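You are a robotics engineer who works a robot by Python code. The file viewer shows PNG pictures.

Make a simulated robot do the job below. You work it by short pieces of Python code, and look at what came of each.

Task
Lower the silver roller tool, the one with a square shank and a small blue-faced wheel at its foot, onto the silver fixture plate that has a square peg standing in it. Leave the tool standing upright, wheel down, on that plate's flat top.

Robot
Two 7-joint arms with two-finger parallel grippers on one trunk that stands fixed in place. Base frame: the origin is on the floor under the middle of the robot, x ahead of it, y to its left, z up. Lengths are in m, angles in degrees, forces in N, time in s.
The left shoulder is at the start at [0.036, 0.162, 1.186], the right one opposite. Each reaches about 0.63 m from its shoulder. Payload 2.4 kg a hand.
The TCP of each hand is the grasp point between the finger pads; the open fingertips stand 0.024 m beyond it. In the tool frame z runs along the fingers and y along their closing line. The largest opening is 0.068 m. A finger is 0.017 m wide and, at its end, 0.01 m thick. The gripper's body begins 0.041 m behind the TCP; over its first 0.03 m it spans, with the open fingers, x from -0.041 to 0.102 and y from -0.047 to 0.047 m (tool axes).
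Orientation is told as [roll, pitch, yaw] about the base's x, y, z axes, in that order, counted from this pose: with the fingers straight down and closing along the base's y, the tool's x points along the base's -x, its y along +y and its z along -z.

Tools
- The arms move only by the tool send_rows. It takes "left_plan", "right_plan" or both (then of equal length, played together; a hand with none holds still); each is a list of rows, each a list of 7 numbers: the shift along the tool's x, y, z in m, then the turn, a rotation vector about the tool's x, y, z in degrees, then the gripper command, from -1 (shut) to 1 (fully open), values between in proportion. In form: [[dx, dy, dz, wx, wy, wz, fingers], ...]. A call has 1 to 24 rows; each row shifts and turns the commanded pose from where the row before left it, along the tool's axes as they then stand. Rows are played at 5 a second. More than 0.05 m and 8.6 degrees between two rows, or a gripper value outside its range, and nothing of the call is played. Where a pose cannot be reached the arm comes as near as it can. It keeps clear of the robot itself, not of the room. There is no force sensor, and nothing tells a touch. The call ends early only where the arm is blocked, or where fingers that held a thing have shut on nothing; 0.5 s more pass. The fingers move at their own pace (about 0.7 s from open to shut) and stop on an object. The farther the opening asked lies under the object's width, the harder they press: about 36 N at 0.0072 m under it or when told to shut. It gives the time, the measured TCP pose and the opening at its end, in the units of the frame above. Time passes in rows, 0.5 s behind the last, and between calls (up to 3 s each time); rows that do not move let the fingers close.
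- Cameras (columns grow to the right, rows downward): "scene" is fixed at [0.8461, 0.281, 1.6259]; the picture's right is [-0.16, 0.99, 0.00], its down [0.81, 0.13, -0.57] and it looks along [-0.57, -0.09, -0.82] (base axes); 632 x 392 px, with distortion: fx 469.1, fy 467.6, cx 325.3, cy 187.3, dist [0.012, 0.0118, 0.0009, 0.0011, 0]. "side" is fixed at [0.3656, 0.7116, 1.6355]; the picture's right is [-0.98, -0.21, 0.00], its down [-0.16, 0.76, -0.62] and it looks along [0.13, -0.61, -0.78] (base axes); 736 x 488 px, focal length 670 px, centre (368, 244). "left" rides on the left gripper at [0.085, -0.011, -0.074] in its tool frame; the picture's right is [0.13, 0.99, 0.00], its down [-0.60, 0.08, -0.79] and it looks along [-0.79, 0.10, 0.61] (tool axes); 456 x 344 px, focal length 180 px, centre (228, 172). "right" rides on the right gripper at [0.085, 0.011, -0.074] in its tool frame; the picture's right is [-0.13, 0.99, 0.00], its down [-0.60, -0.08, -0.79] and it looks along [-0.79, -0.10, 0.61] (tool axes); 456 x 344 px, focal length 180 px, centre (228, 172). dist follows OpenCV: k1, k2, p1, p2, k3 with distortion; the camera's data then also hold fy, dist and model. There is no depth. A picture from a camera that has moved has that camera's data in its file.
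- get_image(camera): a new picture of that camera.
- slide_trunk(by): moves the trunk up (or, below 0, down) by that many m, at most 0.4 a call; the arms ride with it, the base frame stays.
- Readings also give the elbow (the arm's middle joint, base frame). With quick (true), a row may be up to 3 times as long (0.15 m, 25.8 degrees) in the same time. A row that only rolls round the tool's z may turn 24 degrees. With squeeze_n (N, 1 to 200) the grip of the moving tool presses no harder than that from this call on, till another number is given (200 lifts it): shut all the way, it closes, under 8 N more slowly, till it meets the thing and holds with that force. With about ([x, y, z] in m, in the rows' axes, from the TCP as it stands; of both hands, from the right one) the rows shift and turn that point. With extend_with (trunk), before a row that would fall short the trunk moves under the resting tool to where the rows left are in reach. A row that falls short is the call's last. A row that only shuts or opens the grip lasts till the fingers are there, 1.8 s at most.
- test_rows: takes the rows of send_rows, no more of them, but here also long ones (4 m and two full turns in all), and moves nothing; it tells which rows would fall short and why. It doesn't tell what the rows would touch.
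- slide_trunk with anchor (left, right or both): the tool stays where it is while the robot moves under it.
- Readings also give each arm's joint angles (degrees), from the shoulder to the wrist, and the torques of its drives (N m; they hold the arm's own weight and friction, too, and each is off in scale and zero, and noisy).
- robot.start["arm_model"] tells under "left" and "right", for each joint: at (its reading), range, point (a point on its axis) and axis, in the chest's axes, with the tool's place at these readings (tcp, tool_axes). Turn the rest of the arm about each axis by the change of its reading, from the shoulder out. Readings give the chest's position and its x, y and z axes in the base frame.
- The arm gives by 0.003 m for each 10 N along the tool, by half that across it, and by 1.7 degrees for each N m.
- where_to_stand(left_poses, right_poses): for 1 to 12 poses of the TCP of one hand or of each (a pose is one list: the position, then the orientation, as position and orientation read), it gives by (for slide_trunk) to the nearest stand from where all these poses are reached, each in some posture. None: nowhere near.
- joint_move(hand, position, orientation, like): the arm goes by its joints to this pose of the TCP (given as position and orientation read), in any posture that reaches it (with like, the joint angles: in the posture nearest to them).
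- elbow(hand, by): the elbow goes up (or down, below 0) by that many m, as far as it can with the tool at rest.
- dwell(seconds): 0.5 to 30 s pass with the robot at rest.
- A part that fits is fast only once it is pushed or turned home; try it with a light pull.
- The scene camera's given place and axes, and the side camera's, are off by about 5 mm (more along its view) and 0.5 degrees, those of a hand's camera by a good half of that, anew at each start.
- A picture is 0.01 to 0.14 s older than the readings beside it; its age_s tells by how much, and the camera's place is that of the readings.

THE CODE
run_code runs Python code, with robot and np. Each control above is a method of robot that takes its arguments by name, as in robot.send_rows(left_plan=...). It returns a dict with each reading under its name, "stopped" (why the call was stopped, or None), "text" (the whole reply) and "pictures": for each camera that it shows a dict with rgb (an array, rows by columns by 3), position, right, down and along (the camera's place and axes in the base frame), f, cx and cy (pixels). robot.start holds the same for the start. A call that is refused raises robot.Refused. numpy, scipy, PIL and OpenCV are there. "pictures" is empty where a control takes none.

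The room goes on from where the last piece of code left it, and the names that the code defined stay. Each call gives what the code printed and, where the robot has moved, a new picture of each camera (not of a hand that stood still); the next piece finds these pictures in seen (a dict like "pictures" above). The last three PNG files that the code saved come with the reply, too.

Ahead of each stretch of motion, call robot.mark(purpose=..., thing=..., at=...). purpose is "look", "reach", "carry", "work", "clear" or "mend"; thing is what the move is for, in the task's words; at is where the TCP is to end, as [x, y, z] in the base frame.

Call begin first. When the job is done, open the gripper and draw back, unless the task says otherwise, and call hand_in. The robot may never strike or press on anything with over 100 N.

Request:
begin()

```text
The code runs in /workdir/runs/start0.
t: 0.0
left_position: [0.2839, 0.3289, 1.1537]
left_orientation: [0.0, 0.0, 0.0]
left_opening: 0.0682
left_joint angles: [-1.3, 110.9, 20.7, 104.5, 114.1, -98.5, 21.2]
left_joint torques: [3.66, 5.01, 3.85, -2.06, -0.03, -0.06, 0.02]
left_elbow: [0.0689, 0.3835, 1.2791]
right_position: [0.3257, 0.0343, 1.1723]
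right_orientation: [-0.1, 0.0, 0.0]
right_opening: 0.0681
right_joint angles: [105.0, 5.5, -67.0, 83.7, -80.6, 114.7, -97.5]
right_joint torques: [8.69, 0.39, 2.36, -0.74, 0.0, 0.02, -0.01]
right_elbow: [0.2653, -0.162, 1.2451]
trunk travel left (down, up): [-0.4, 0.45]
chest position: [0.0204, 0.0022, 1.1871]
chest axes: [[0.9977, 0.0002, -0.0674], [-0.0004, 1.0, -0.0023], [0.0674, 0.0023, 0.9977]]
at 0 s; pictures: scene, right, left, side
```

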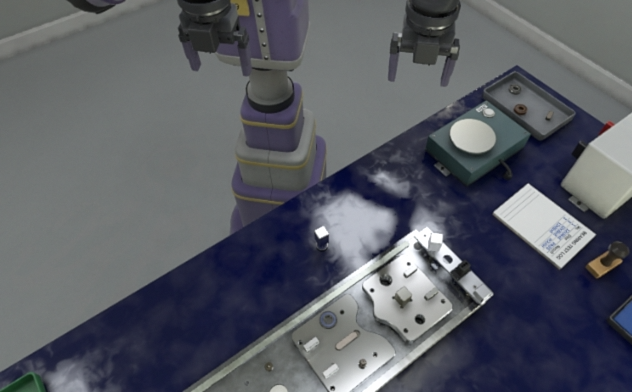

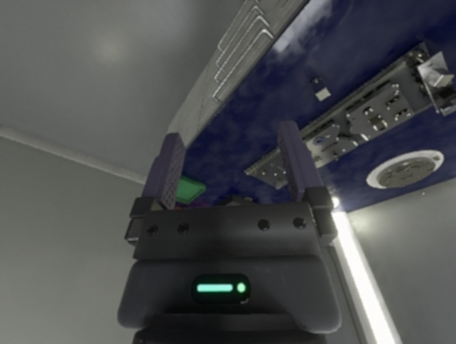

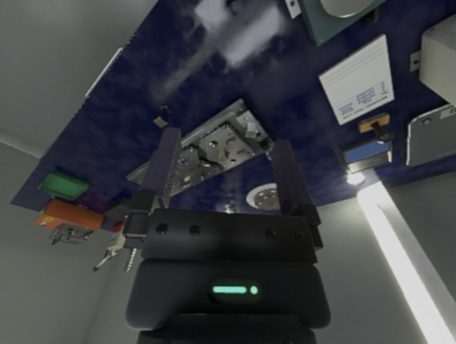

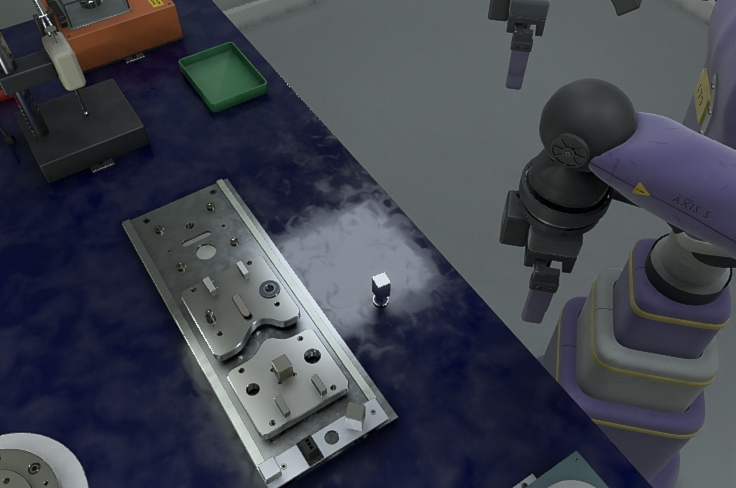

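```python
from PIL import Image
import cv2
print(robot.start.keys())
P=robot.start['pictures']
for k,v in P.items(): print(k,{a:(b if a!='rgb' else b.shape) for a,b in v.items()})
def crop(p,box,s,name):
    im=Image.fromarray(p['rgb']).crop(box); im=im.resize((im.width*s,im.height*s),Image.BICUBIC); im.save(name)
crop(P['scene'],(290,200,510,370),5,'a.png')
crop(P['side'],(210,250,420,480),5,'b.png')
crop(P['side'],(355,260,405,320),16,'c.png')
print(robot.start['arm_model'])
```

```text
dict_keys(['stopped', 'text', 't', 'left_position', 'left_orientation', 'left_opening', 'left_joint angles', 'left_joint torques', 'left_elbow', 'right_position', 'right_orientation', 'right_opening', 'right_joint angles', 'right_joint torques', 'right_elbow', 'trunk travel left (down, up)', 'chest position', 'chest axes', 'pictures', 'arm_model'])
scene {'position': array([0.8461, 0.281 , 1.6259]), 'right': array([-0.1557,  0.9878,  0.    ]), 'down': array([ 0.8091,  0.1276, -0.5737]), 'along': array([-0.5667, -0.0893, -0.8191]), 'f': 469.1, 'cx': 325.3, 'cy': 187.3, 'fy': 467.6, 'dist': array([0.012 , 0.0118, 0.0009, 0.0011, 0.    ]), 'model': 'radial', 'age_s': 0.041, 'rgb': (392, 632, 3)}
right {'position': array([0.2405, 0.0463, 1.2465]), 'right': array([0.1293, 0.9916, 0.    ]), 'down': array([ 0.6059, -0.079 ,  0.7916]), 'along': array([ 0.7849, -0.1023, -0.611 ]), 'f': 180.1, 'cx': 228.0, 'cy': 172.0, 'age_s': 0.055, 'rgb': (344, 456, 3)}
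left {'position': array([0.1984, 0.3182, 1.2266]), 'right': array([-1.319e-01,  9.912e-01,  6.000e-04]), 'down': array([0.6044, 0.08  , 0.7926]), 'along': array([ 0.7857,  0.1049, -0.6096]), 'f': 180.1, 'cx': 228.0, 'cy': 172.0, 'age_s': 0.037, 'rgb': (344, 456, 3)}
side {'position': array([0.3656, 0.7116, 1.6355]), 'right': array([-0.978 , -0.2085,  0.    ]), 'down': array([-0.1629,  0.7643, -0.6239]), 'along': array([ 0.1301, -0.6102, -0.7815]), 'f': 670.4, 'cx': 368.0, 'cy': 244.0, 'age_s': 0.033, 'rgb': (488, 736, 3)}
{'left': {'at': [-1.3, 110.89, 20.65, 104.52, 114.07, -98.51, 21.18], 'range': [[-66.0, 170.0], [-23.0, 147.0], [-147.0, 147.0], [2.0, 144.0], [-164.0, 164.0], [-115.0, 115.0], [-172.0, 172.0]], 'point': [[0.015, 0.0984, 0.0003], [0.015, 0.1595, 0.0005], [0.0155, 0.2265, 0.0262], [0.0412, 0.3795, 0.0944], [0.1119, 0.3771, 0.1206], [0.2485, 0.3236, 0.1524], [0.2524, 0.3239, 0.0975]], 'axis': [[0.0002, -1.0, -0.0023], [0.9998, 0.0002, -0.0185], [-0.0064, -0.9334, -0.3587], [0.3364, 0.3358, -0.8798], [-0.91, 0.3563, -0.212], [-0.3584, -0.9331, -0.0296], [-0.0714, -0.0043, 0.9974]], 'slides': [False, False, False, False, False, False, False], 'tcp': [0.2603, 0.3243, -0.0132], 'tool_axes': [[-0.9974, -0.0018, -0.0714], [-0.0021, 1.0, 0.0041], [0.0714, 0.0043, -0.9974]]}, 'right': {'at': [105.05, 5.5, -67.01, 83.65, -80.59, 114.72, -97.51], 'range': [[-66.0, 170.0], [-23.0, 147.0], [-147.0, 147.0], [2.0, 144.0], [-164.0, 164.0], [-115.0, 115.0], [-172.0, 172.0]], 'point': [[0.015, -0.1038, -0.0001], [0.015, -0.165, -0.0003], [0.084, -0.1719, 0.0185], [0.2443, -0.164, 0.073], [0.2755, -0.1056, 0.1089], [0.2888, 0.0294, 0.1733], [0.2927, 0.0296, 0.1184]], 'axis': [[0.0002, -1.0, -0.0023], [0.2636, 0.0023, -0.9646], [0.9602, -0.0962, 0.2622], [-0.2787, -0.3908,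 0.8773], [0.0882, 0.8992, 0.4286], [-0.989, 0.1303, -0.0697], [0.0708, 0.0035, -0.9975]], 'slides': [False, False, False, False, False, False, False], 'tcp': [0.3005, 0.0299, 0.0077], 'tool_axes': [[-0.9975, -0.0004, -0.0708], [-0.0006, 1.0, 0.0034], [0.0708, 0.0035, -0.9975]]}}
at 0 s; pictures: a.png, b.png, c.png
```

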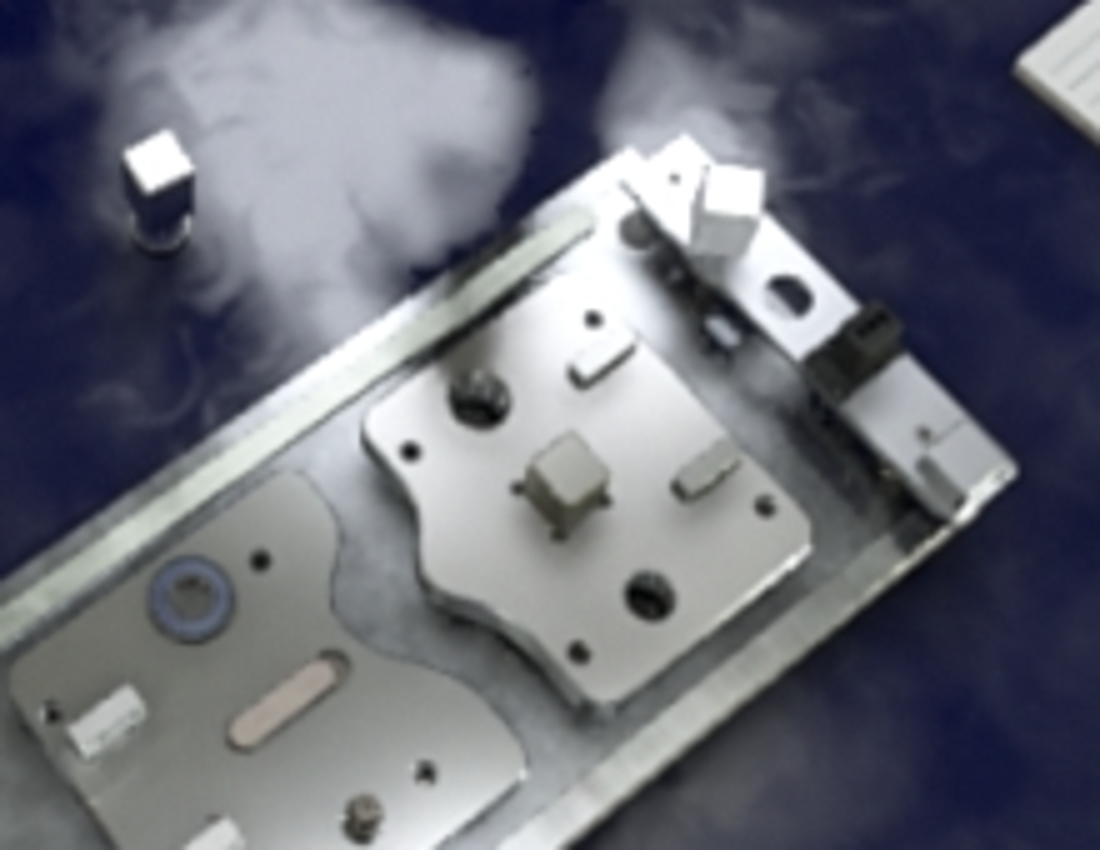

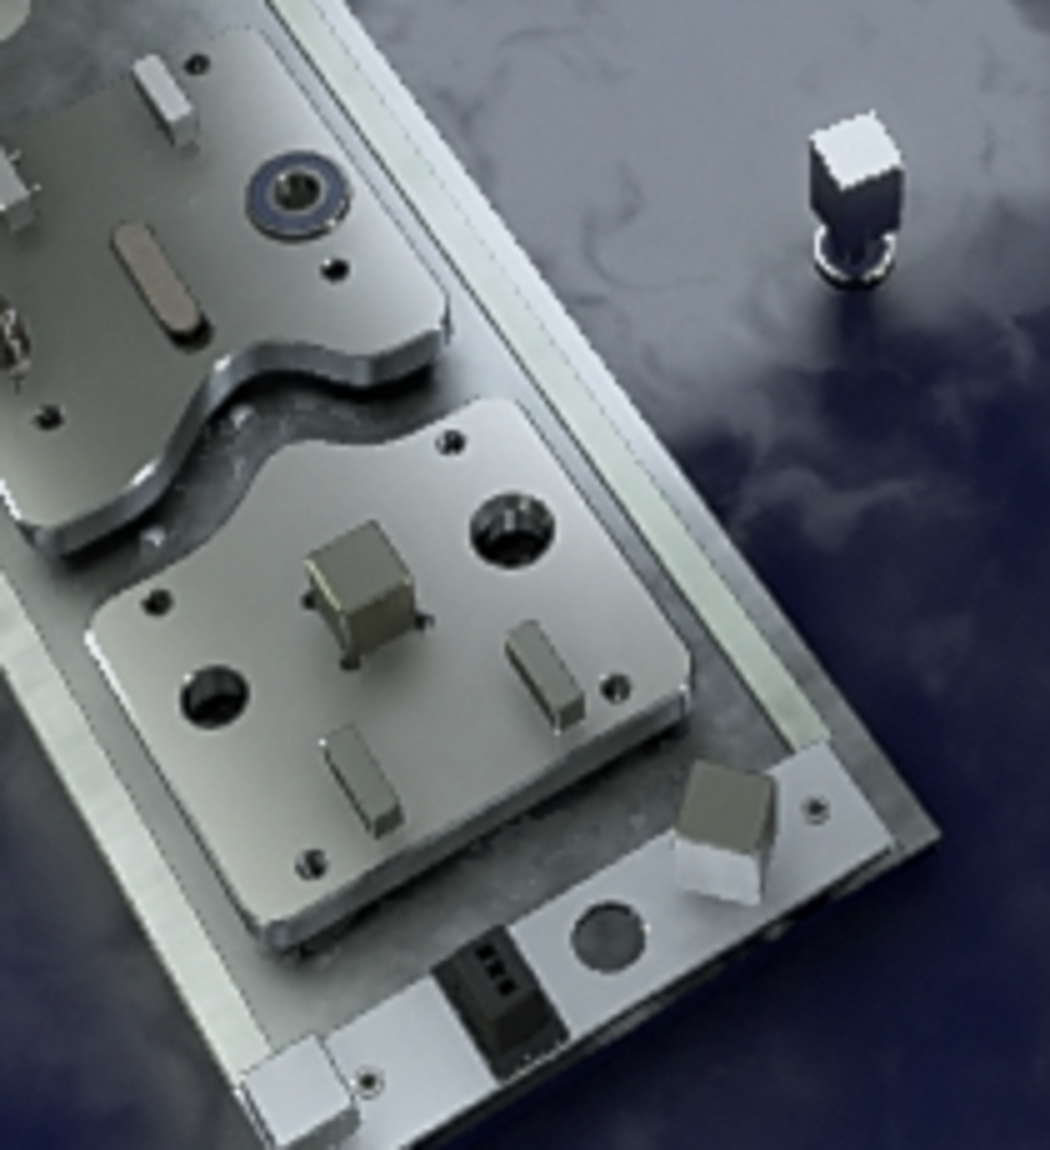

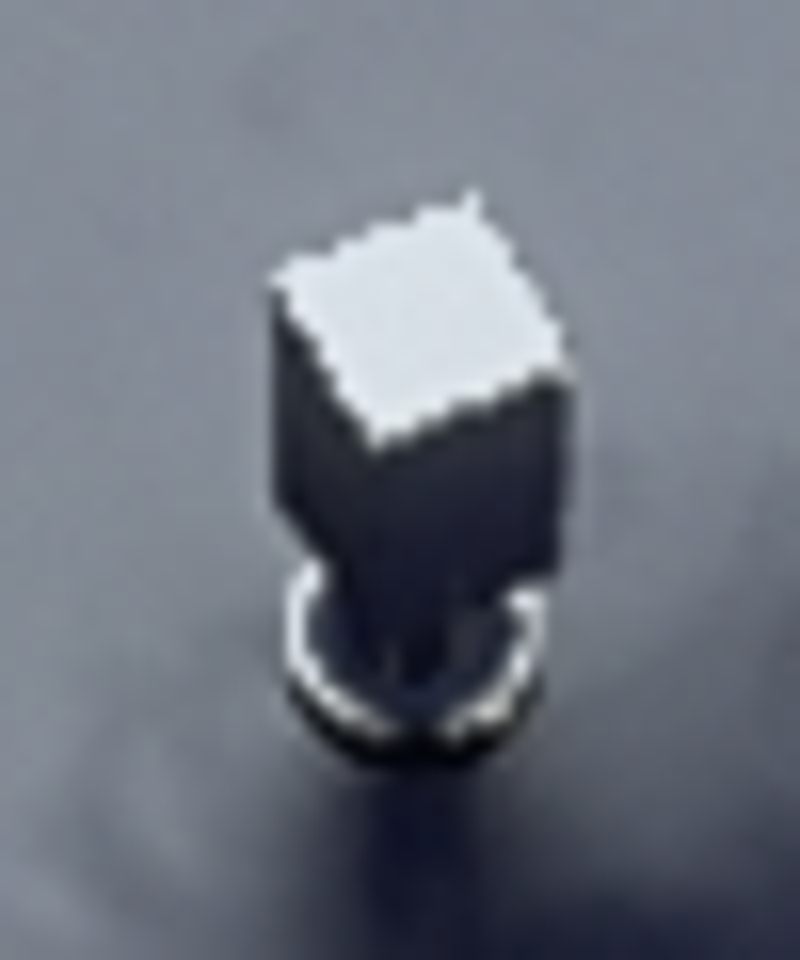

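```python
def ray(p,uv):
    u,v=uv
    if 'dist' in p:
        K=np.array([[p['f'],0,p['cx']],[0,p['fy'],p['cy']],[0,0,1]])
        x,y=cv2.undistortPoints(np.array([[[u,v]]],float),K,np.array(p['dist']))[0,0]
    else: x,y=(u-p['cx'])/p['f'],(v-p['cy'])/p['f']
    d=p['along']+x*p['right']+y*p['down']; return np.array(p['position']),d/np.linalg.norm(d)
def proj(p,X):
    d=np.array(X)-p['position']; x,y,z=d@p['right'],d@p['down'],d@p['along']
    if 'dist' in p:
        K=np.array([[p['f'],0,p['cx']],[0,p['fy'],p['cy']],[0,0,1]])
        return cv2.projectPoints(np.array([[x,y,z]],float),np.zeros(3),np.zeros(3),K,np.array(p['dist']))[0].ravel()
    return np.array([p['cx']+p['f']*x/z,p['cy']+p['f']*y/z])
def tri(rs):
    A=np.zeros((3,3));b=np.zeros(3)
    for o,d in rs:
        M=np.eye(3)-np.outer(d,d);A+=M;b+=M@o
    X=np.linalg.solve(A,b)
    return X,[np.linalg.norm(np.cross(X-o,d)) for o,d in rs]
def onz(p,uv,z):
    o,d=ray(p,uv); return o+d*(z-o[2])/d[2]
def un(o,s,xy): return (o[0]+(xy[0]+.5)/s-.5,o[1]+(xy[1]+.5)/s-.5)
np.set_printoptions(precision=4,suppress=True)
F={'tooltop':((158,162),(857,152)),'wheel':((161,228),(854,252)),'H1':((480,400),(512,530)),'H2':((650,596),(214,697)),'h1':((410,451),(451,441)),'h2':((594,319),(615,687)),'h3':((765,505),(311,863)),'h4':((579,652),(156,601)),'peg':((568,467),(360,568)),'o1':((260,559),(335,268)),'o2':((425,771),(48,416)),'o3':((52,713),(196,64)),'brg':((191,598),(298,194)),'peg2':((735,192),(726,806)),'k1':((605,355),(545,662)),'k2':((710,467),(362,772)),'corner':((632,148),(940,833))}
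for k,(a,b) in F.items():
    print(k,*tri([ray(P['scene'],un((290,200),5,a)),ray(P['side'],un((210,250),5,b))]))
crop(P['scene'],(300,215,345,260),18,'a.png')
crop(P['right'],(290,50,456,180),6,'b.png')
crop(P['left'],(140,85,290,200),7,'c.png')
```

```text
tooltop [0.4548 0.2122 0.9254] [np.float64(6.561662365475303e-05), np.float64(6.561662365476661e-05)]
wheel [0.4552 0.2128 0.879 ] [np.float64(0.0004953480593234844), np.float64(0.0004953480593233984)]
H1 [0.5173 0.3292 0.9083] [np.float64(3.31174550216413e-05), np.float64(3.311745502149459e-05)]
H2 [0.5746 0.3869 0.9083] [np.float64(0.00022375027017115844), np.float64(0.00022375027017125428)]
h1 [0.5386 0.3083 0.9086] [np.float64(4.852983360265637e-06), np.float64(4.852983360337882e-06)]
h2 [0.4823 0.3646 0.9084] [np.float64(0.0002496301208556302), np.float64(0.0002496301208556583)]
h3 [0.5395 0.4219 0.9089] [np.float64(0.0005263505371776267), np.float64(0.000526350537177344)]
h4 [0.5959 0.366  0.9091] [np.float64(0.00023349042168435038), np.float64(0.00023349042168448403)]
peg [0.5452 0.3571 0.929 ] [np.float64(0.00040810210199682676), np.float64(0.0004081021019968821)]
o1 [0.5819 0.2652 0.9091] [np.float64(0.00014591459227869142), np.float64(0.00014591459227856097)]
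o2 [0.639  0.3227 0.9095] [np.float64(0.00018262006539438995), np.float64(0.00018262006539432218)]
o3 [0.6387 0.2091 0.9081] [np.float64(0.0005319028728072941), np.float64(0.0005319028728070694)]
brg [0.598  0.2456 0.9102] [np.float64(0.0002582028321208835), np.float64(0.00025820283212115715)]
peg2 [0.446  0.4039 0.9427] [np.float64(7.895697085502197e-05), np.float64(7.895697085506284e-05)]
k1 [0.499  0.3671 0.918 ] [np.float64(0.0006277622440933283), np.float64(0.0006277622440933263)]
k2 [0.5328 0.4024 0.9178] [np.float64(0.0001414237711680278), np.float64(0.00014142377116796524)]
corner [0.4016 0.3763 0.8885] [np.float64(0.0003699705496546783), np.float64(0.0003699705496546452)]
at 0 s; pictures: a.png, b.png, c.png
```

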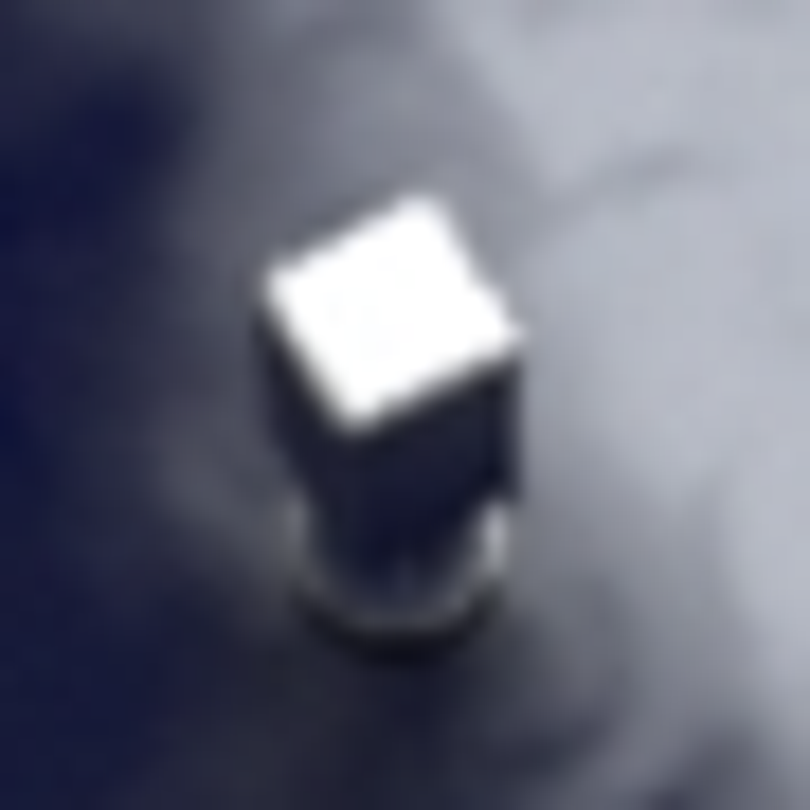

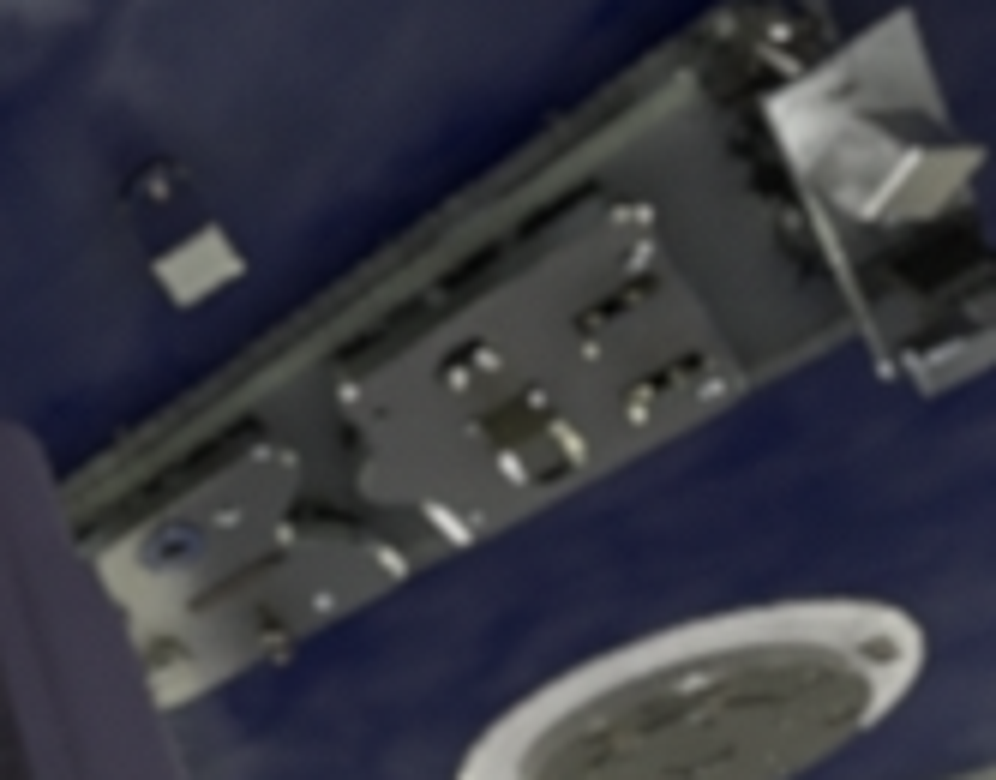

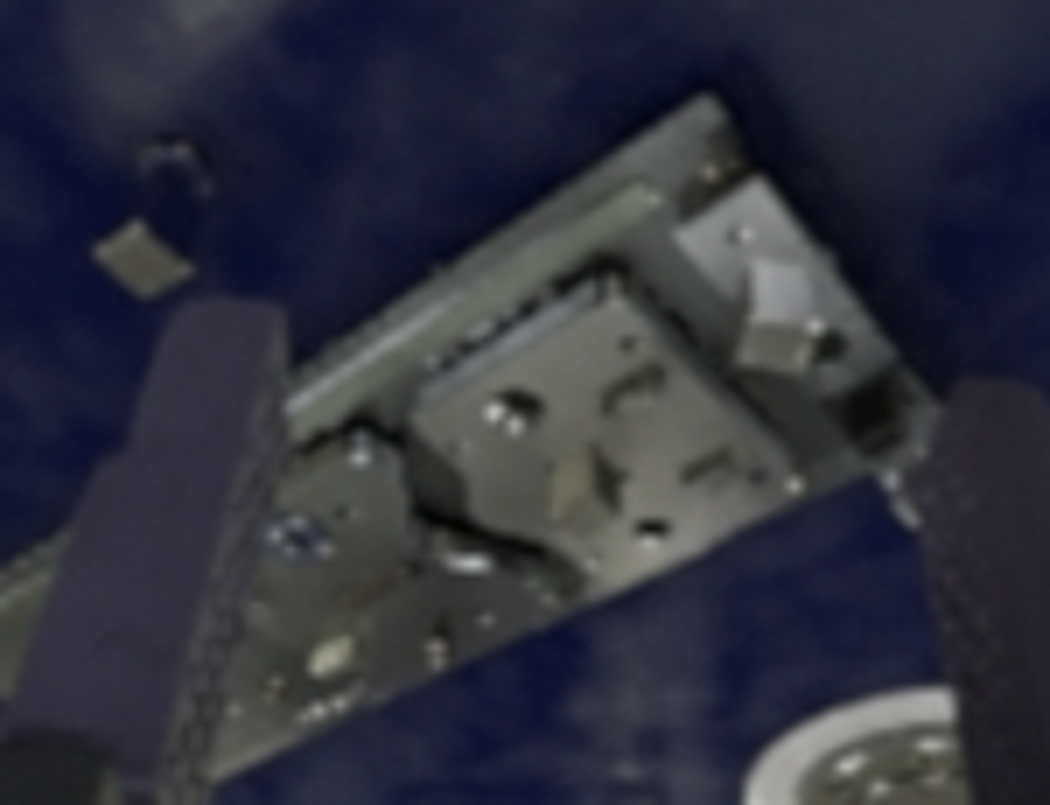

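```python
sc=[(428,190),(525,335),(352,432),(260,280)]
sd=[(473,200),(572,365),(378,447),(272,278)]
A=np.array([onz(P['scene'],un((300,215),18,c),0.9254) for c in sc]);B=np.array([onz(P['side'],un((355,260),16,c),0.9254) for c in sd])
for Q in (A,B):
    print(Q,Q.mean(0))
    for i in range(4):
        d=Q[(i+1)%4]-Q[i];print(np.linalg.norm(d),np.degrees(np.arctan2(d[1],d[0]))%90)
# hand cams
rl=ray(P['left'],un((140,85),7,(143,261))); rr=ray(P['right'],un((290,50),6,(199,266)))
print('hands',tri([rl,rr]))
for n,o,s,cs in (('right',(290,50),6,[(215,224),(247,268),(184,309),(152,264)]),('left',(140,85),7,[(137,221),(194,268),(148,300),(92,254)])):
    Q=np.array([onz(P[n],un(o,s,c),0.9254) for c in cs]);print(n,Q.mean(0))
    for i in range(4):
        d=Q[(i+1)%4]-Q[i];print(np.linalg.norm(d),np.degrees(np.arctan2(d[1],d[0]))%90)
def rect(p,c,z,half=0.1,res=0.0002,grid=True):
    n=int(2*half/res)
    xs=c[0]-half+np.arange(n)*res; ys=c[1]-half+np.arange(n)*res
    X,Y=np.meshgrid(xs,ys,indexing='ij')
    D=np.stack([X,Y,np.full_like(X,z)],-1)-p['position']
    x,y,zz=D@p['right'],D@p['down'],D@p['along']
    x=x/zz;y=y/zz
    if 'dist' in p:
        k1,k2,p1,p2,k3=p['dist'];r2=x*x+y*y;f=1+k1*r2+k2*r2*r2
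        x,y=x*f+2*p1*x*y+p2*(r2+2*x*x),y*f+p1*(r2+2*y*y)+2*p2*x*y
    u=p['cx']+p['f']*x;v=p['cy']+p.get('fy',p['f'])*y
    im=cv2.remap(p['rgb'],u.astype('f4'),v.astype('f4'),cv2.INTER_CUBIC)
    if grid:
        for g in np.arange(np.ceil(xs[0]/0.02)*0.02,xs[-1],0.02):
            i=int(round((g-xs[0])/res));cv2.line(im,(0,i),(n,i),(255,255,0),1);cv2.putText(im,'%.2f'%g,(2,i-2),0,0.45,(255,0,0),1)
        for g in np.arange(np.ceil(ys[0]/0.02)*0.02,ys[-1],0.02):
            i=int(round((g-ys[0])/res));cv2.line(im,(i,0),(i,n),(255,255,0),1);cv2.putText(im,'%.2f'%g,(i+2,12),0,0.45,(255,0,0),1)
    return im
Image.fromarray(rect(P['side'],(0.54,0.36),0.9087)).save('a.png')
Image.fromarray(rect(P['scene'],(0.54,0.36),0.9087)).save('b.png')
```

```text
[[0.4408 0.2137 0.9254]
 [0.4551 0.2253 0.9254]
 [0.468  0.2108 0.9254]
 [0.4531 0.1994 0.9254]] [0.4543 0.2123 0.9254]
0.018398041998164038 39.06034423515475
0.019374786749418307 41.60564141429228
0.01868683341858034 37.32612568638058
0.018799103770823097 40.828914151819504
[[0.4534 0.1988 0.9254]
 [0.4423 0.2133 0.9254]
 [0.4561 0.2245 0.9254]
 [0.4679 0.2099 0.9254]] [0.4549 0.2116 0.9254]
0.018285012134192417 37.18715801652722
0.01774019885220712 39.135574283585655
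0.01878390324926053 38.877286873941706
0.018284301074212018 37.53951090910638
hands (array([0.4506, 0.2071, 0.91  ]), [np.float64(0.0017053340451919012), np.float64(0.0017053340451918277)])
right [0.4395 0.1991 0.9254]
0.021175007988918724 41.42931152451156
0.01971931925729253 37.21846594435838
0.022115502996109287 39.28588658561793
0.01898780501372831 34.2501495596439
left [0.4405 0.2124 0.9254]
0.019716411780940517 43.85813164591041
0.020263179492018595 42.080098104614606
0.019800941189131283 41.967885387023614
0.019612872800012254 41.80553737309452
at 0 s; pictures: a.png, b.png
```

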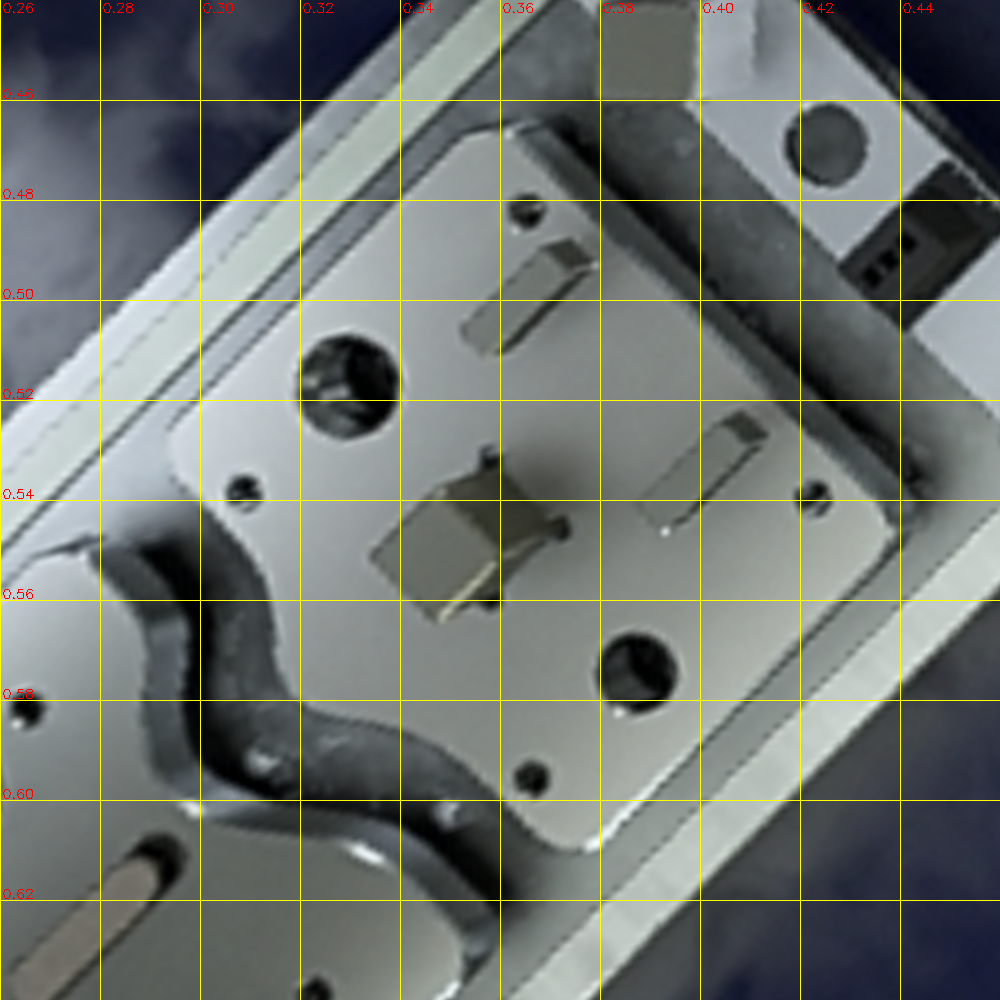

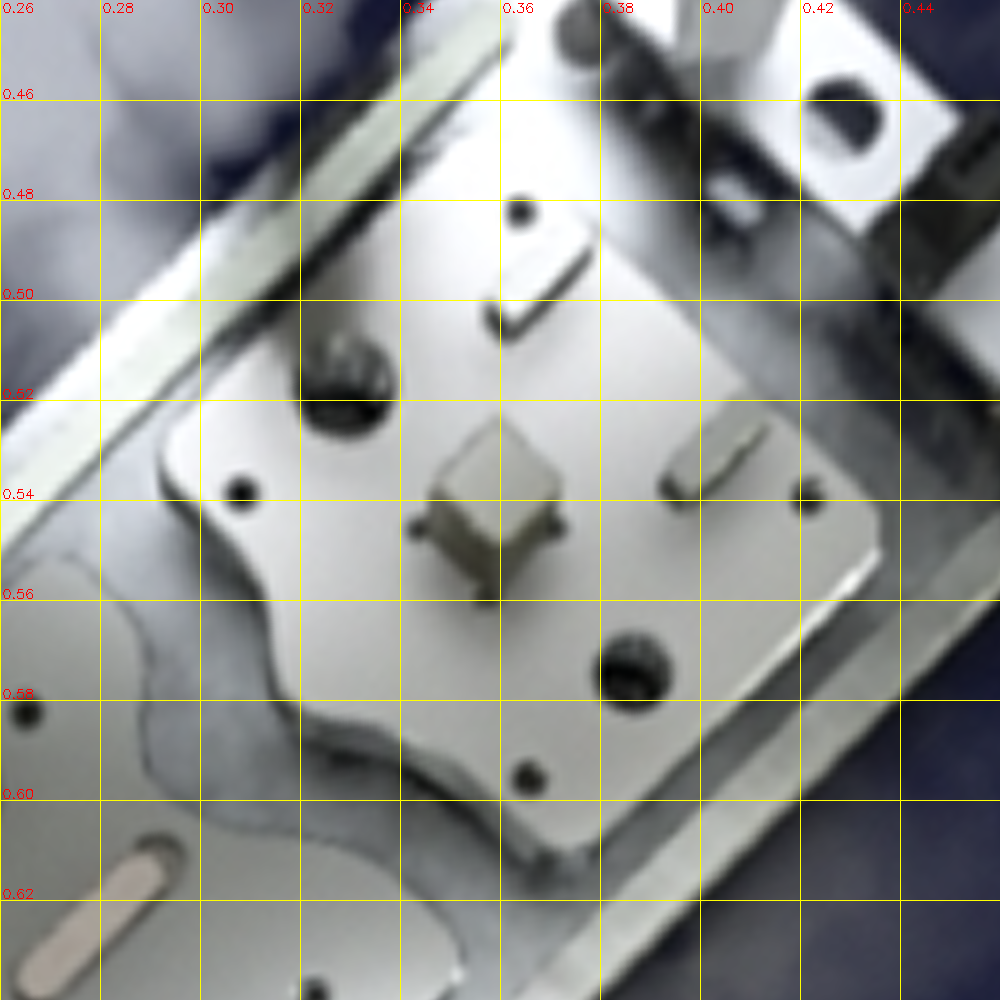

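```python
from scipy.spatial.transform import Rotation as Rot, Slerp
R0=np.diag([-1.,1,-1])
def RofO(o): return Rot.from_euler('xyz',o,degrees=True).as_matrix()@R0
def OofR(R): return Rot.from_matrix(R@R0.T).as_euler('xyz',degrees=True)
for pitch in (0,-15,-25,-35):
  for yaw2 in (39,):
    poses=[[0.453,0.21,0.925,0,pitch,39],[0.453,0.21,1.0,0,pitch,39],[0.52,0.381,1.0,0,pitch,yaw2],[0.52,0.381,0.955,0,pitch,yaw2]]
    r=robot.where_to_stand(left_poses=poses)
    print(pitch,RofO([0,pitch,39])[:,2],r['text'])
```

```text
0 [ 0.  0. -1.] by: None
-15 [ 0.2011  0.1629 -0.9659] by: None
-25 [ 0.3284  0.266  -0.9063] by: None
-35 [ 0.4458  0.361  -0.8192] by: -0.1
at 0 s; pictures: scene, side
```

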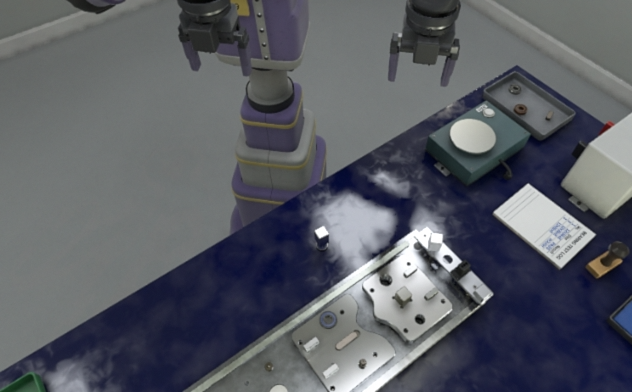

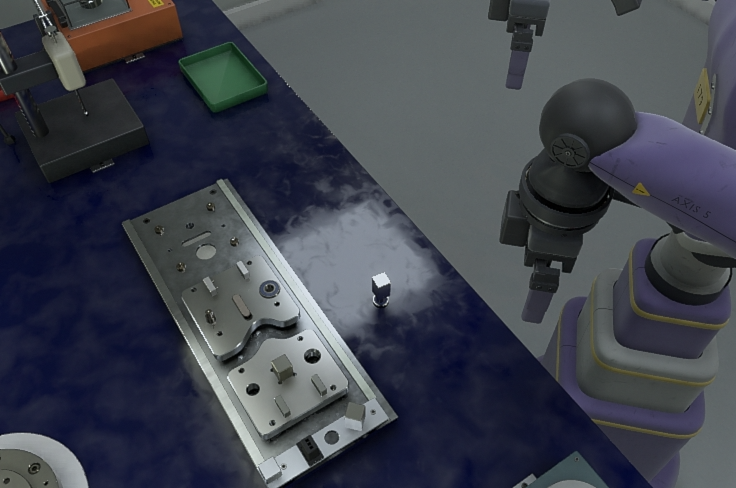

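```python
from scipy.optimize import least_squares
def rows_from(poses,p0,R0_):
    rows=[];p,R=np.array(p0),R0_
    for q,Rq,g in poses:
        d=R.T@(np.array(q)-p); w=Rot.from_matrix(R.T@Rq).as_rotvec(degrees=True)
        rows.append([*map(float,d),*map(float,w),float(g)]);p,R=np.array(q),Rq
    return rows
def Rflip(head,tilt): return RofO([0,tilt,head-180])
print(Rflip(39,45))
st=robot.start
p0=np.array(st['left_position']);Rs=RofO(st['left_orientation'])
for tilt in (40,45):
    Rg=Rflip(39,tilt)
    g=np.array([0.452,0.21,0.908])
    way=[(g-0.08*Rg[:,2],Rg,1),(g,Rg,1),(g+[0,0,0.08],Rg,1),([0.52,0.381,0.99],Rflip(42,tilt),1),([0.52,0.381,0.94],Rflip(42,tilt),1)]
    r=robot.test_rows(left_plan=rows_from(way,p0,Rs));print(tilt,r['text'])
obs=[]
for k,(a,b) in F.items():
    obs+= [(k,'scene',P['scene'],un((290,200),5,a)),(k,'side',P['side'],un((210,250),5,b))]
for k,c in {'H1':(512,412),'H2':(652,527),'h2':(628,342),'peg2':(778,343),'brg':(298,537),'tooltop':(143,261),'corner':(708,92)}.items():
    obs.append((k,'left',P['left'],un((140,85),7,c)))
for k,c in {'tooltop':(199,266),'brg':(175,545),'H1':(470,362)}.items():
    obs.append((k,'right',P['right'],un((290,50),6,c)))
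cams=['scene','side','left','right']
def adj(p,x):
    M=np.array([p['right'],p['down'],p['along']]).T
    q=dict(p);q['position']=p['position']+M@x[:3];M2=M@Rot.from_rotvec(x[3:]).as_matrix()
    q['right'],q['down'],q['along']=M2.T;return q
def bundle(obs,px=0.4,verbose=True):
    names=sorted({o[0] for o in obs})
    X0=np.array([tri([ray(o[2],o[3]) for o in obs if o[0]==n])[0] for n in names])
    sig=np.array([[.003,.003,.006,.005,.005,.005]]*2+[[.0017,.0017,.003,.003,.003,.003]]*2)
    def res(v):
        c=v[:24].reshape(4,6);X=v[24:].reshape(-1,3)
        r=[(proj(adj(p,c[cams.index(cn)]),X[names.index(k)])-uv)/px for k,cn,p,uv in obs]
        return np.concatenate([np.ravel(r),(c/sig).ravel()])
    s=least_squares(res,np.concatenate([np.zeros(24),X0.ravel()]),x_scale=0.003,loss='soft_l1',f_scale=2.5)
    c=s.x[:24].reshape(4,6);X=dict(zip(names,s.x[24:].reshape(-1,3)))
    sd=np.sqrt(np.diag(np.linalg.inv(s.jac.T@s.jac)))[24:].reshape(-1,3)
    if verbose:
        print(c)
        for n,e in zip(names,sd):print(n,X[n],e)
        rr=res(s.x)[:2*len(obs)].reshape(-1,2)*px
        print('rms',np.sqrt((rr**2).mean()),[(o[0],o[1],e.round(1)) for o,e in zip(obs,rr) if np.abs(e).max()>0.8])
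    return c,X
C,X=bundle(obs)
```

```text
[[ 0.5495  0.6293  0.5495]
 [ 0.445  -0.7771  0.445 ]
 [ 0.7071 -0.     -0.7071]]
40 left hand would fall short: row 1, 2, 3, 4, 5 (row 1: joint 1, 2 at its end (1 is at the shoulder); short by 0.021 m and 10.0 degrees; another posture of the arm reaches the last pose; with extend_with the robot looks for a place from which the rows are in reach)
45 left hand would fall short: row 1, 2, 3, 4, 5 (row 1: joint 1, 2 at its end (1 is at the shoulder); short by 0.038 m and 19.0 degrees; another posture of the arm reaches the last pose; with extend_with the robot looks for a place from which the rows are in reach)
[[-0.0016  0.0019  0.0014 -0.0029 -0.0045  0.0018]
 [ 0.0014  0.0017  0.0049 -0.005   0.0028 -0.0026]
 [ 0.0008 -0.0002 -0.0026  0.0002  0.0011  0.0005]
 [-0.0002  0.0012  0.0007 -0.0019 -0.0011  0.001 ]]
H1 [0.515  0.3251 0.8918] [0.0023 0.0017 0.0028]
H2 [0.573  0.3837 0.8911] [0.0025 0.0019 0.0028]
brg [0.5965 0.2404 0.8921] [0.0026 0.0017 0.0029]
corner [0.3973 0.3727 0.8713] [0.0021 0.0018 0.0032]
h1 [0.5365 0.304  0.8915] [0.0024 0.0017 0.003 ]
h2 [0.4794 0.3609 0.8912] [0.0023 0.0018 0.0029]
h3 [0.5375 0.4194 0.8923] [0.0024 0.002  0.0029]
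h4 [0.5947 0.3627 0.892 ] [0.0026 0.0018 0.0029]
k1 [0.4962 0.3636 0.9017] [0.0023 0.0018 0.0029]
k2 [0.5306 0.3995 0.9015] [0.0024 0.0019 0.0029]
o1 [0.5804 0.2601 0.8914] [0.0026 0.0017 0.003 ]
o2 [0.6384 0.3187 0.8918] [0.0028 0.0018 0.0029]
o3 [0.638  0.2029 0.8894] [0.0028 0.0018 0.0031]
peg [0.5433 0.3537 0.9127] [0.0024 0.0018 0.0028]
peg2 [0.4429 0.4011 0.9275] [0.0021 0.0018 0.0027]
tooltop [0.4517 0.2066 0.9091] [0.0022 0.0016 0.0029]
wheel [0.4517 0.2065 0.861 ] [0.0023 0.0018 0.0034]
rms 0.19094029516457586 [('H1', 'left', array([ 0.9, -0.3]))]
at 0 s; pictures: scene, side
```

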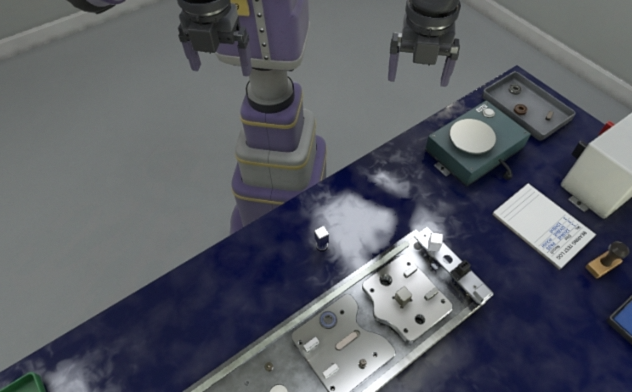

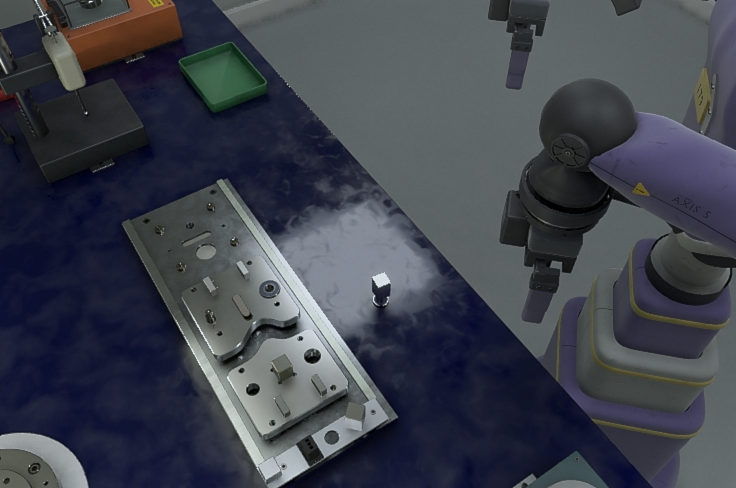

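```python
am=st['arm_model']['left']
def fk(q,cp=None,ca=None):
    cp=np.array(st['chest position'] if cp is None else cp);ca=np.array(st['chest axes'] if ca is None else ca).T
    R=np.eye(3);t=np.zeros(3);pts=[]
    for i in range(7):
        a=np.array(am['axis'][i]);p=np.array(am['point'][i]);pts.append(cp+ca@(R@p+t))
        Ri=Rot.from_rotvec(a/np.linalg.norm(a)*np.radians(q[i]-am['at'][i])).as_matrix()
        t=R@(p-Ri@p)+t;R=R@Ri
    return cp+ca@(R@np.array(am['tcp'])+t),ca@R@np.array(am['tool_axes']).T,np.array(pts)
print(fk(am['at'])[:2])
rng=np.array(am['range'])
def ik(p,R,q0,cp=None):
    def f(q):
        a,b,_=fk(q,cp);return np.concatenate([(a-p)*1000,Rot.from_matrix(b@R.T).as_rotvec(degrees=True)*3,(q-q0)*0.02])
    s=least_squares(f,np.clip(q0,rng[:,0]+.1,rng[:,1]-.1),bounds=(rng[:,0],rng[:,1]));return s.x,np.abs(s.fun[:6]).max()
def swingtwist(Ra,Rb,s,s2=None):
    za,zb=Ra[:,2],Rb[:,2];ax=np.cross(za,zb);n=np.linalg.norm(ax)
    w=ax/n*np.arctan2(n,za@zb) if n>1e-9 else np.zeros(3)
    tw=Rot.from_matrix((Rot.from_rotvec(w).as_matrix()@Ra).T@Rb).as_rotvec()
    return Rot.from_rotvec(w*s).as_matrix()@Ra@Rot.from_rotvec(tw*(s if s2 is None else s2)).as_matrix()
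g=np.array([0.4517,0.2066,0.896]);pl=np.array([0.518,0.378,0.934])
for name,Rg,Rp in (('flip45',Rflip(39,45),Rflip(42,45)),('plain45',RofO([0,-45,39]),RofO([0,-45,42]))):
    pre=g-0.07*Rg[:,2]+[0,0,0.01]
    way=[(p0+(pre-p0)*s,swingtwist(Rs,Rg,s),1) for s in np.linspace(0,1,9)[1:]]+[(g,Rg,1),(g+[0,0,0.085],Rg,1),(pl+[0,0,0.045],Rp,1),(pl,Rp,1)]
    q=np.array(am['at'])
    for p,R,_ in way:
        q,e=ik(p,R,q);print(q.round(0),round(e,1),fk(q)[2][3])
    print(name,robot.test_rows(left_plan=rows_from(way,p0,Rs))['text'])
```

```text
(array([0.2791, 0.3265, 1.1556]), array([[-0.9999, -0.0022,  0.004 ],
       [-0.0022,  1.    ,  0.002 ],
       [-0.004 ,  0.0019, -0.9999]]))
[ -9. 112.  23. 110. 109. -89.  10.] 0.0 [0.0803 0.379  1.2794]
[-16. 115.  25. 116. 102. -80.   0.] 0.0 [0.0949 0.3733 1.284 ]
[-24. 120.  27. 120.  94. -71.  -7.] 0.0 [0.1164 0.3623 1.2915]
[-32. 127.  28. 122.  85. -65. -12.] 0.0 [0.1449 0.3446 1.2978]
[-41. 136.  29. 122.  75. -61. -15.] 0.0 [0.1777 0.3195 1.2991]
[-49. 145.  29. 120.  66. -60. -19.] 0.0 [0.2108 0.2871 1.293 ]
[-63. 147.  39. 115.  56. -70. -31.] 0.0 [0.2353 0.2782 1.2521]
[-66. 147.  39. 114.  48. -68. -46.] 14.0 [0.2389 0.2782 1.2402]
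[-66. 147.  27. 104.  43. -48. -44.] 38.2 [0.2376 0.2821 1.2364]
[-66. 147.  41. 102.  52. -65. -56.] 5.5 [0.239  0.2777 1.2407]
[-66. 147.  16.  66.  74. -28. -81.] 11.1 [0.2358 0.286  1.2338]
[-66. 147.  11.  72.  61. -23. -64.] 28.5 [0.2348 0.2881 1.2328]
flip45 left hand would fall short: row 8, 9, 10, 11, 12 (row 8: joint 1, 2 at its end (1 is at the shoulder); short by 0.028 m and 14.0 degrees; another posture of the arm reaches the last pose; with extend_with the robot looks for a place from which the rows are in reach)
[ -8. 113.  21. 110. 109. -88.  32.] 0.0 [0.0794 0.3774 1.2833]
[-14. 117.  22. 116. 103. -78.  45.] 0.0 [0.094  0.3703 1.2908]
[-22. 122.  24. 120.  95. -69.  60.] 0.0 [0.116  0.3583 1.2992]
[-31. 129.  26. 122.  85. -63.  78.] 0.0 [0.145  0.3411 1.3032]
[-41. 136.  29. 122.  74. -61.  97.] 0.0 [0.1776 0.32   1.2985]
[-51. 143.  33. 120.  65. -63. 114.] 0.0 [0.2095 0.2957 1.2843]
[-63. 147.  39. 115.  56. -70. 126.] 0.0 [0.2353 0.2782 1.2522]
[-66. 147.  39. 114.  48. -68. 134.] 13.9 [0.2389 0.2782 1.2402]
[-66. 147.  27. 104.  43. -48. 136.] 38.2 [0.2376 0.2821 1.2364]
[-66. 147.  41. 102.  52. -65. 124.] 5.4 [0.239  0.2777 1.2407]
[-66. 147.  16.  66.  74. -28.  99.] 11.0 [0.2358 0.286  1.2338]
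[-66. 147.  11.  72.  61. -23. 116.] 28.5 [0.2348 0.2881 1.2328]
plain45 left hand would fall short: row 8, 9, 10, 11, 12 (row 8: joint 1, 2 at its end (1 is at the shoulder); short by 0.028 m and 6.0 degrees; another posture of the arm reaches the last pose; with extend_with the robot looks for a place from which the rows are in reach)
at 0 s; pictures: scene, side
```

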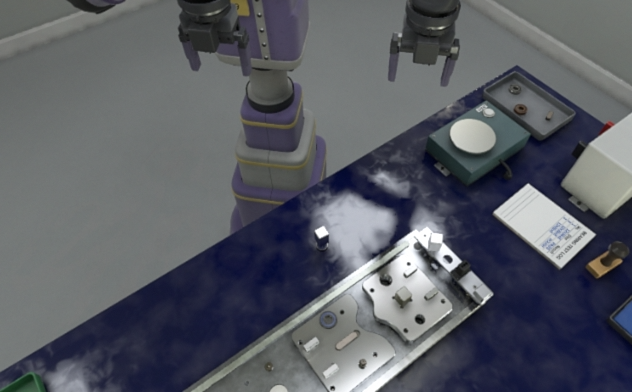

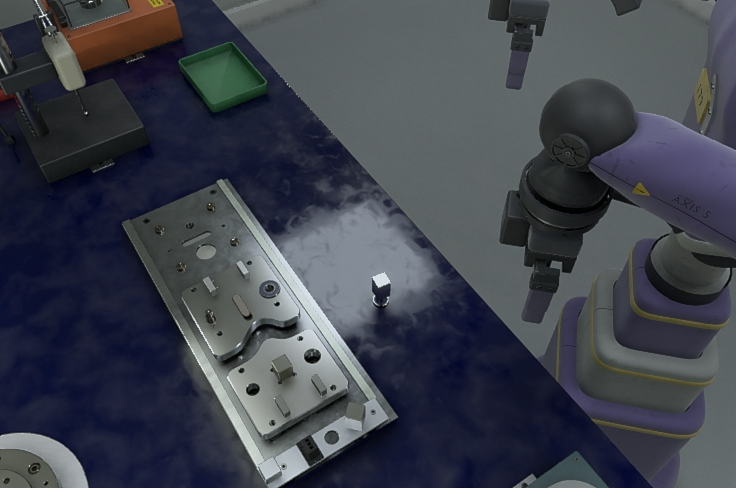

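```python
Rg,Rp=Rflip(39,45),Rflip(42,45)
pre=g-0.07*Rg[:,2]+[0,0,0.025]
print(pre)
for seed in ([50,40,-60,90,60,-60,-60],[35,35,-45,100,70,-50,-70],[20,25,-30,100,80,-40,-80],[60,50,-70,100,60,-60,-60]):
    q,e=ik(pre,Rg,np.array(seed,float));print('PRE',q.round(0),round(e,1),fk(q)[2][3])
    for s in np.linspace(0,1,9):
        a,b,pts=fk(np.array(am['at'])*(1-s)+q*s);print('   ',a,b[:,2],'wrist',pts[5])
    for p,R in [(g,Rg),(g+[0,0,0.085],Rg),(pl+[0,0,0.045],Rp),(pl,Rp)]:
        q,e=ik(p,R,q);print(q.round(0),round(e,1),fk(q)[2][3])
print(robot.where_to_stand(left_poses=[[*map(float,p),*map(float,OofR(R))] for p,R in [(pre,Rg),(g,Rg),(g+[0,0,0.085],Rg),(pl+[0,0,0.045],Rp),(pl,Rp),(pl+[0.005,0.005,-0.005],Rp)]])['text'])
```

```text
[0.4132 0.1755 0.9705]
PRE [  69.   40.  -83.  109.   26. -100.  -76.] 0.0 [0.2179 0.297  1.1071]
    [0.2791 0.3265 1.1556] [ 0.004   0.002  -0.9999] wrist [0.2785 0.3262 1.3217]
    [0.2724 0.3626 1.1121] [-0.0068  0.0328 -0.9994] wrist [0.2736 0.3572 1.278 ]
    [0.2711 0.3776 1.0636] [-0.0317  0.0621 -0.9975] wrist [0.2765 0.3673 1.2293]
    [0.279  0.3728 1.0173] [-0.0498  0.1035 -0.9933] wrist [0.2874 0.3556 1.1822]
    [0.2967 0.3516 0.9793] [-0.0396  0.167  -0.9851] wrist [0.3033 0.3239 1.1429]
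    [0.3225 0.3182 0.9543] [ 0.0193  0.2522 -0.9674] wrist [0.3194 0.2762 1.1149]
    [0.3533 0.276  0.9445] [ 0.1411  0.345  -0.9279] wrist [0.33   0.2186 1.0986]
    [0.3852 0.2278 0.9504] [ 0.3251  0.4196 -0.8474] wrist [0.3313 0.158  1.0911]
    [0.4132 0.1755 0.9705] [ 0.5495  0.4449 -0.7071] wrist [0.322  0.1015 1.0878]
[ 64.  37. -87.  87.  20. -80. -77.] 0.0 [0.2148 0.2851 1.0839]
[ 73.  42. -82.  99.  29. -91. -83.] 0.0 [0.2187 0.3026 1.1198]
[  75.   46.  -78.   58.   39.  -59. -112.] 0.0 [0.212  0.3159 1.1326]
[  70.   42.  -79.   49.   36.  -51. -110.] 0.0 [0.2172 0.3012 1.113 ]
PRE [  61.   39.  -73.  109.   21. -103.  -82.] 0.0 [0.2094 0.2932 1.0847]
    [0.2791 0.3265 1.1556] [ 0.004   0.002  -0.9999] wrist [0.2785 0.3262 1.3217]
    [0.2732 0.3635 1.1126] [-0.0048  0.0435 -0.999 ] wrist [0.2741 0.3563 1.2785]
    [0.2721 0.3805 1.065 ] [-0.0275  0.0836 -0.9961] wrist [0.2768 0.3667 1.2304]
    [0.2795 0.3785 1.0192] [-0.0431  0.1329 -0.9901] wrist [0.2868 0.3564 1.1835]
    [0.2965 0.3599 0.981 ] [-0.0306  0.1991 -0.9794] wrist [0.3016 0.3268 1.1436]
    [0.322  0.3279 0.955 ] [ 0.0295  0.2811 -0.9592] wrist [0.3172 0.2812 1.1143]
    [0.3531 0.2852 0.9442] [ 0.1498  0.3657 -0.9185] wrist [0.3283 0.2244 1.0967]
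    [0.3854 0.2339 0.9497] [ 0.3297  0.4296 -0.8406] wrist [0.3307 0.1624 1.0892]
    [0.4132 0.1755 0.9705] [ 0.5495  0.4449 -0.7071] wrist [0.322  0.1015 1.0878]
[ 57.  36. -76.  87.  15. -82. -83.] 0.0 [0.205  0.2827 1.066 ]
[ 65.  41. -72.  99.  24. -94. -89.] 0.0 [0.2127 0.2988 1.0989]
[  70.   45.  -67.   58.   33.  -61. -116.] 0.0 [0.2101 0.3132 1.1202]
[  66.   41.  -68.   49.   31.  -53. -114.] 0.0 [0.2144 0.2989 1.1025]
PRE [  53.   37.  -63.  109.   14. -105.  -89.] 0.0 [0.2001 0.2857 1.0623]
    [0.2791 0.3265 1.1556] [ 0.004   0.002  -0.9999] wrist [0.2785 0.3262 1.3217]
    [0.2744 0.3644 1.1127] [-0.0009  0.0526 -0.9986] wrist [0.2746 0.3556 1.2785]
    [0.2738 0.3831 1.0655] [-0.0197  0.1017 -0.9946] wrist [0.2772 0.3662 1.2306]
    [0.281  0.3831 1.0198] [-0.0314  0.1574 -0.987 ] wrist [0.2863 0.357  1.1836]
    [0.2975 0.3664 0.9812] [-0.0157  0.2255 -0.9741] wrist [0.3003 0.3289 1.1429]
    [0.3227 0.3352 0.9545] [ 0.0456  0.3039 -0.9515] wrist [0.3152 0.2847 1.1125]
    [0.3536 0.2919 0.943 ] [ 0.1638  0.3808 -0.91  ] wrist [0.3265 0.2286 1.0941]
    [0.3859 0.2381 0.9484] [ 0.3378  0.4356 -0.8343] wrist [0.3299 0.1656 1.0868]
    [0.4132 0.1755 0.9705] [ 0.5495  0.4449 -0.7071] wrist [0.322  0.1015 1.0878]
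[ 50.  34. -66.  87.  10. -83. -89.] 0.0 [0.195  0.2771 1.0481]
[ 58.  38. -61.  99.  18. -97. -95.] 0.0 [0.2064 0.2916 1.0778]
[  65.   43.  -56.   58.   28.  -63. -120.] 0.0 [0.2089 0.3086 1.1076]
[  62.   39.  -57.   49.   25.  -55. -118.] 0.0 [0.2122 0.2948 1.0919]
PRE [ 75.  41. -91. 109.  30. -98. -71.] 0.0 [0.2238 0.2977 1.124 ]
    [0.2791 0.3265 1.1556] [ 0.004   0.002  -0.9999] wrist [0.2785 0.3262 1.3217]
    [0.2719 0.3619 1.1114] [-0.0072  0.0234 -0.9996] wrist [0.2731 0.358  1.2774]
    [0.2708 0.375  1.062 ] [-0.0327  0.0437 -0.9984] wrist [0.2763 0.3678 1.2278]
    [0.2793 0.3677 1.0151] [-0.052   0.0783 -0.9955] wrist [0.2881 0.3547 1.1804]
    [0.2976 0.344  0.9773] [-0.0433  0.1392 -0.9893] wrist [0.3049 0.3209 1.1415]
    [0.3236 0.309  0.953 ] [ 0.0149  0.2266 -0.9738] wrist [0.3212 0.2713 1.1147]
    [0.354  0.2673 0.9442] [ 0.1374  0.3259 -0.9353] wrist [0.3313 0.213  1.0995]
    [0.3852 0.222  0.9506] [ 0.3234  0.4097 -0.8529] wrist [0.3315 0.1539 1.0922]
    [0.4132 0.1755 0.9705] [ 0.5495  0.4449 -0.7071] wrist [0.322  0.1015 1.0878]
[ 69.  37. -95.  87.  24. -78. -73.] 0.0 [0.2218 0.2849 1.0973]
[ 78.  42. -90.  99.  33. -89. -79.] 0.0 [0.223  0.3034 1.1354]
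[  79.   46.  -87.   58.   42.  -57. -109.] 0.0 [0.2138 0.3168 1.1419]
[  74.   42.  -88.   49.   40.  -49. -107.] 0.0 [0.2196 0.3019 1.1209]
by: -0.2
at 0 s; pictures: scene, side
```

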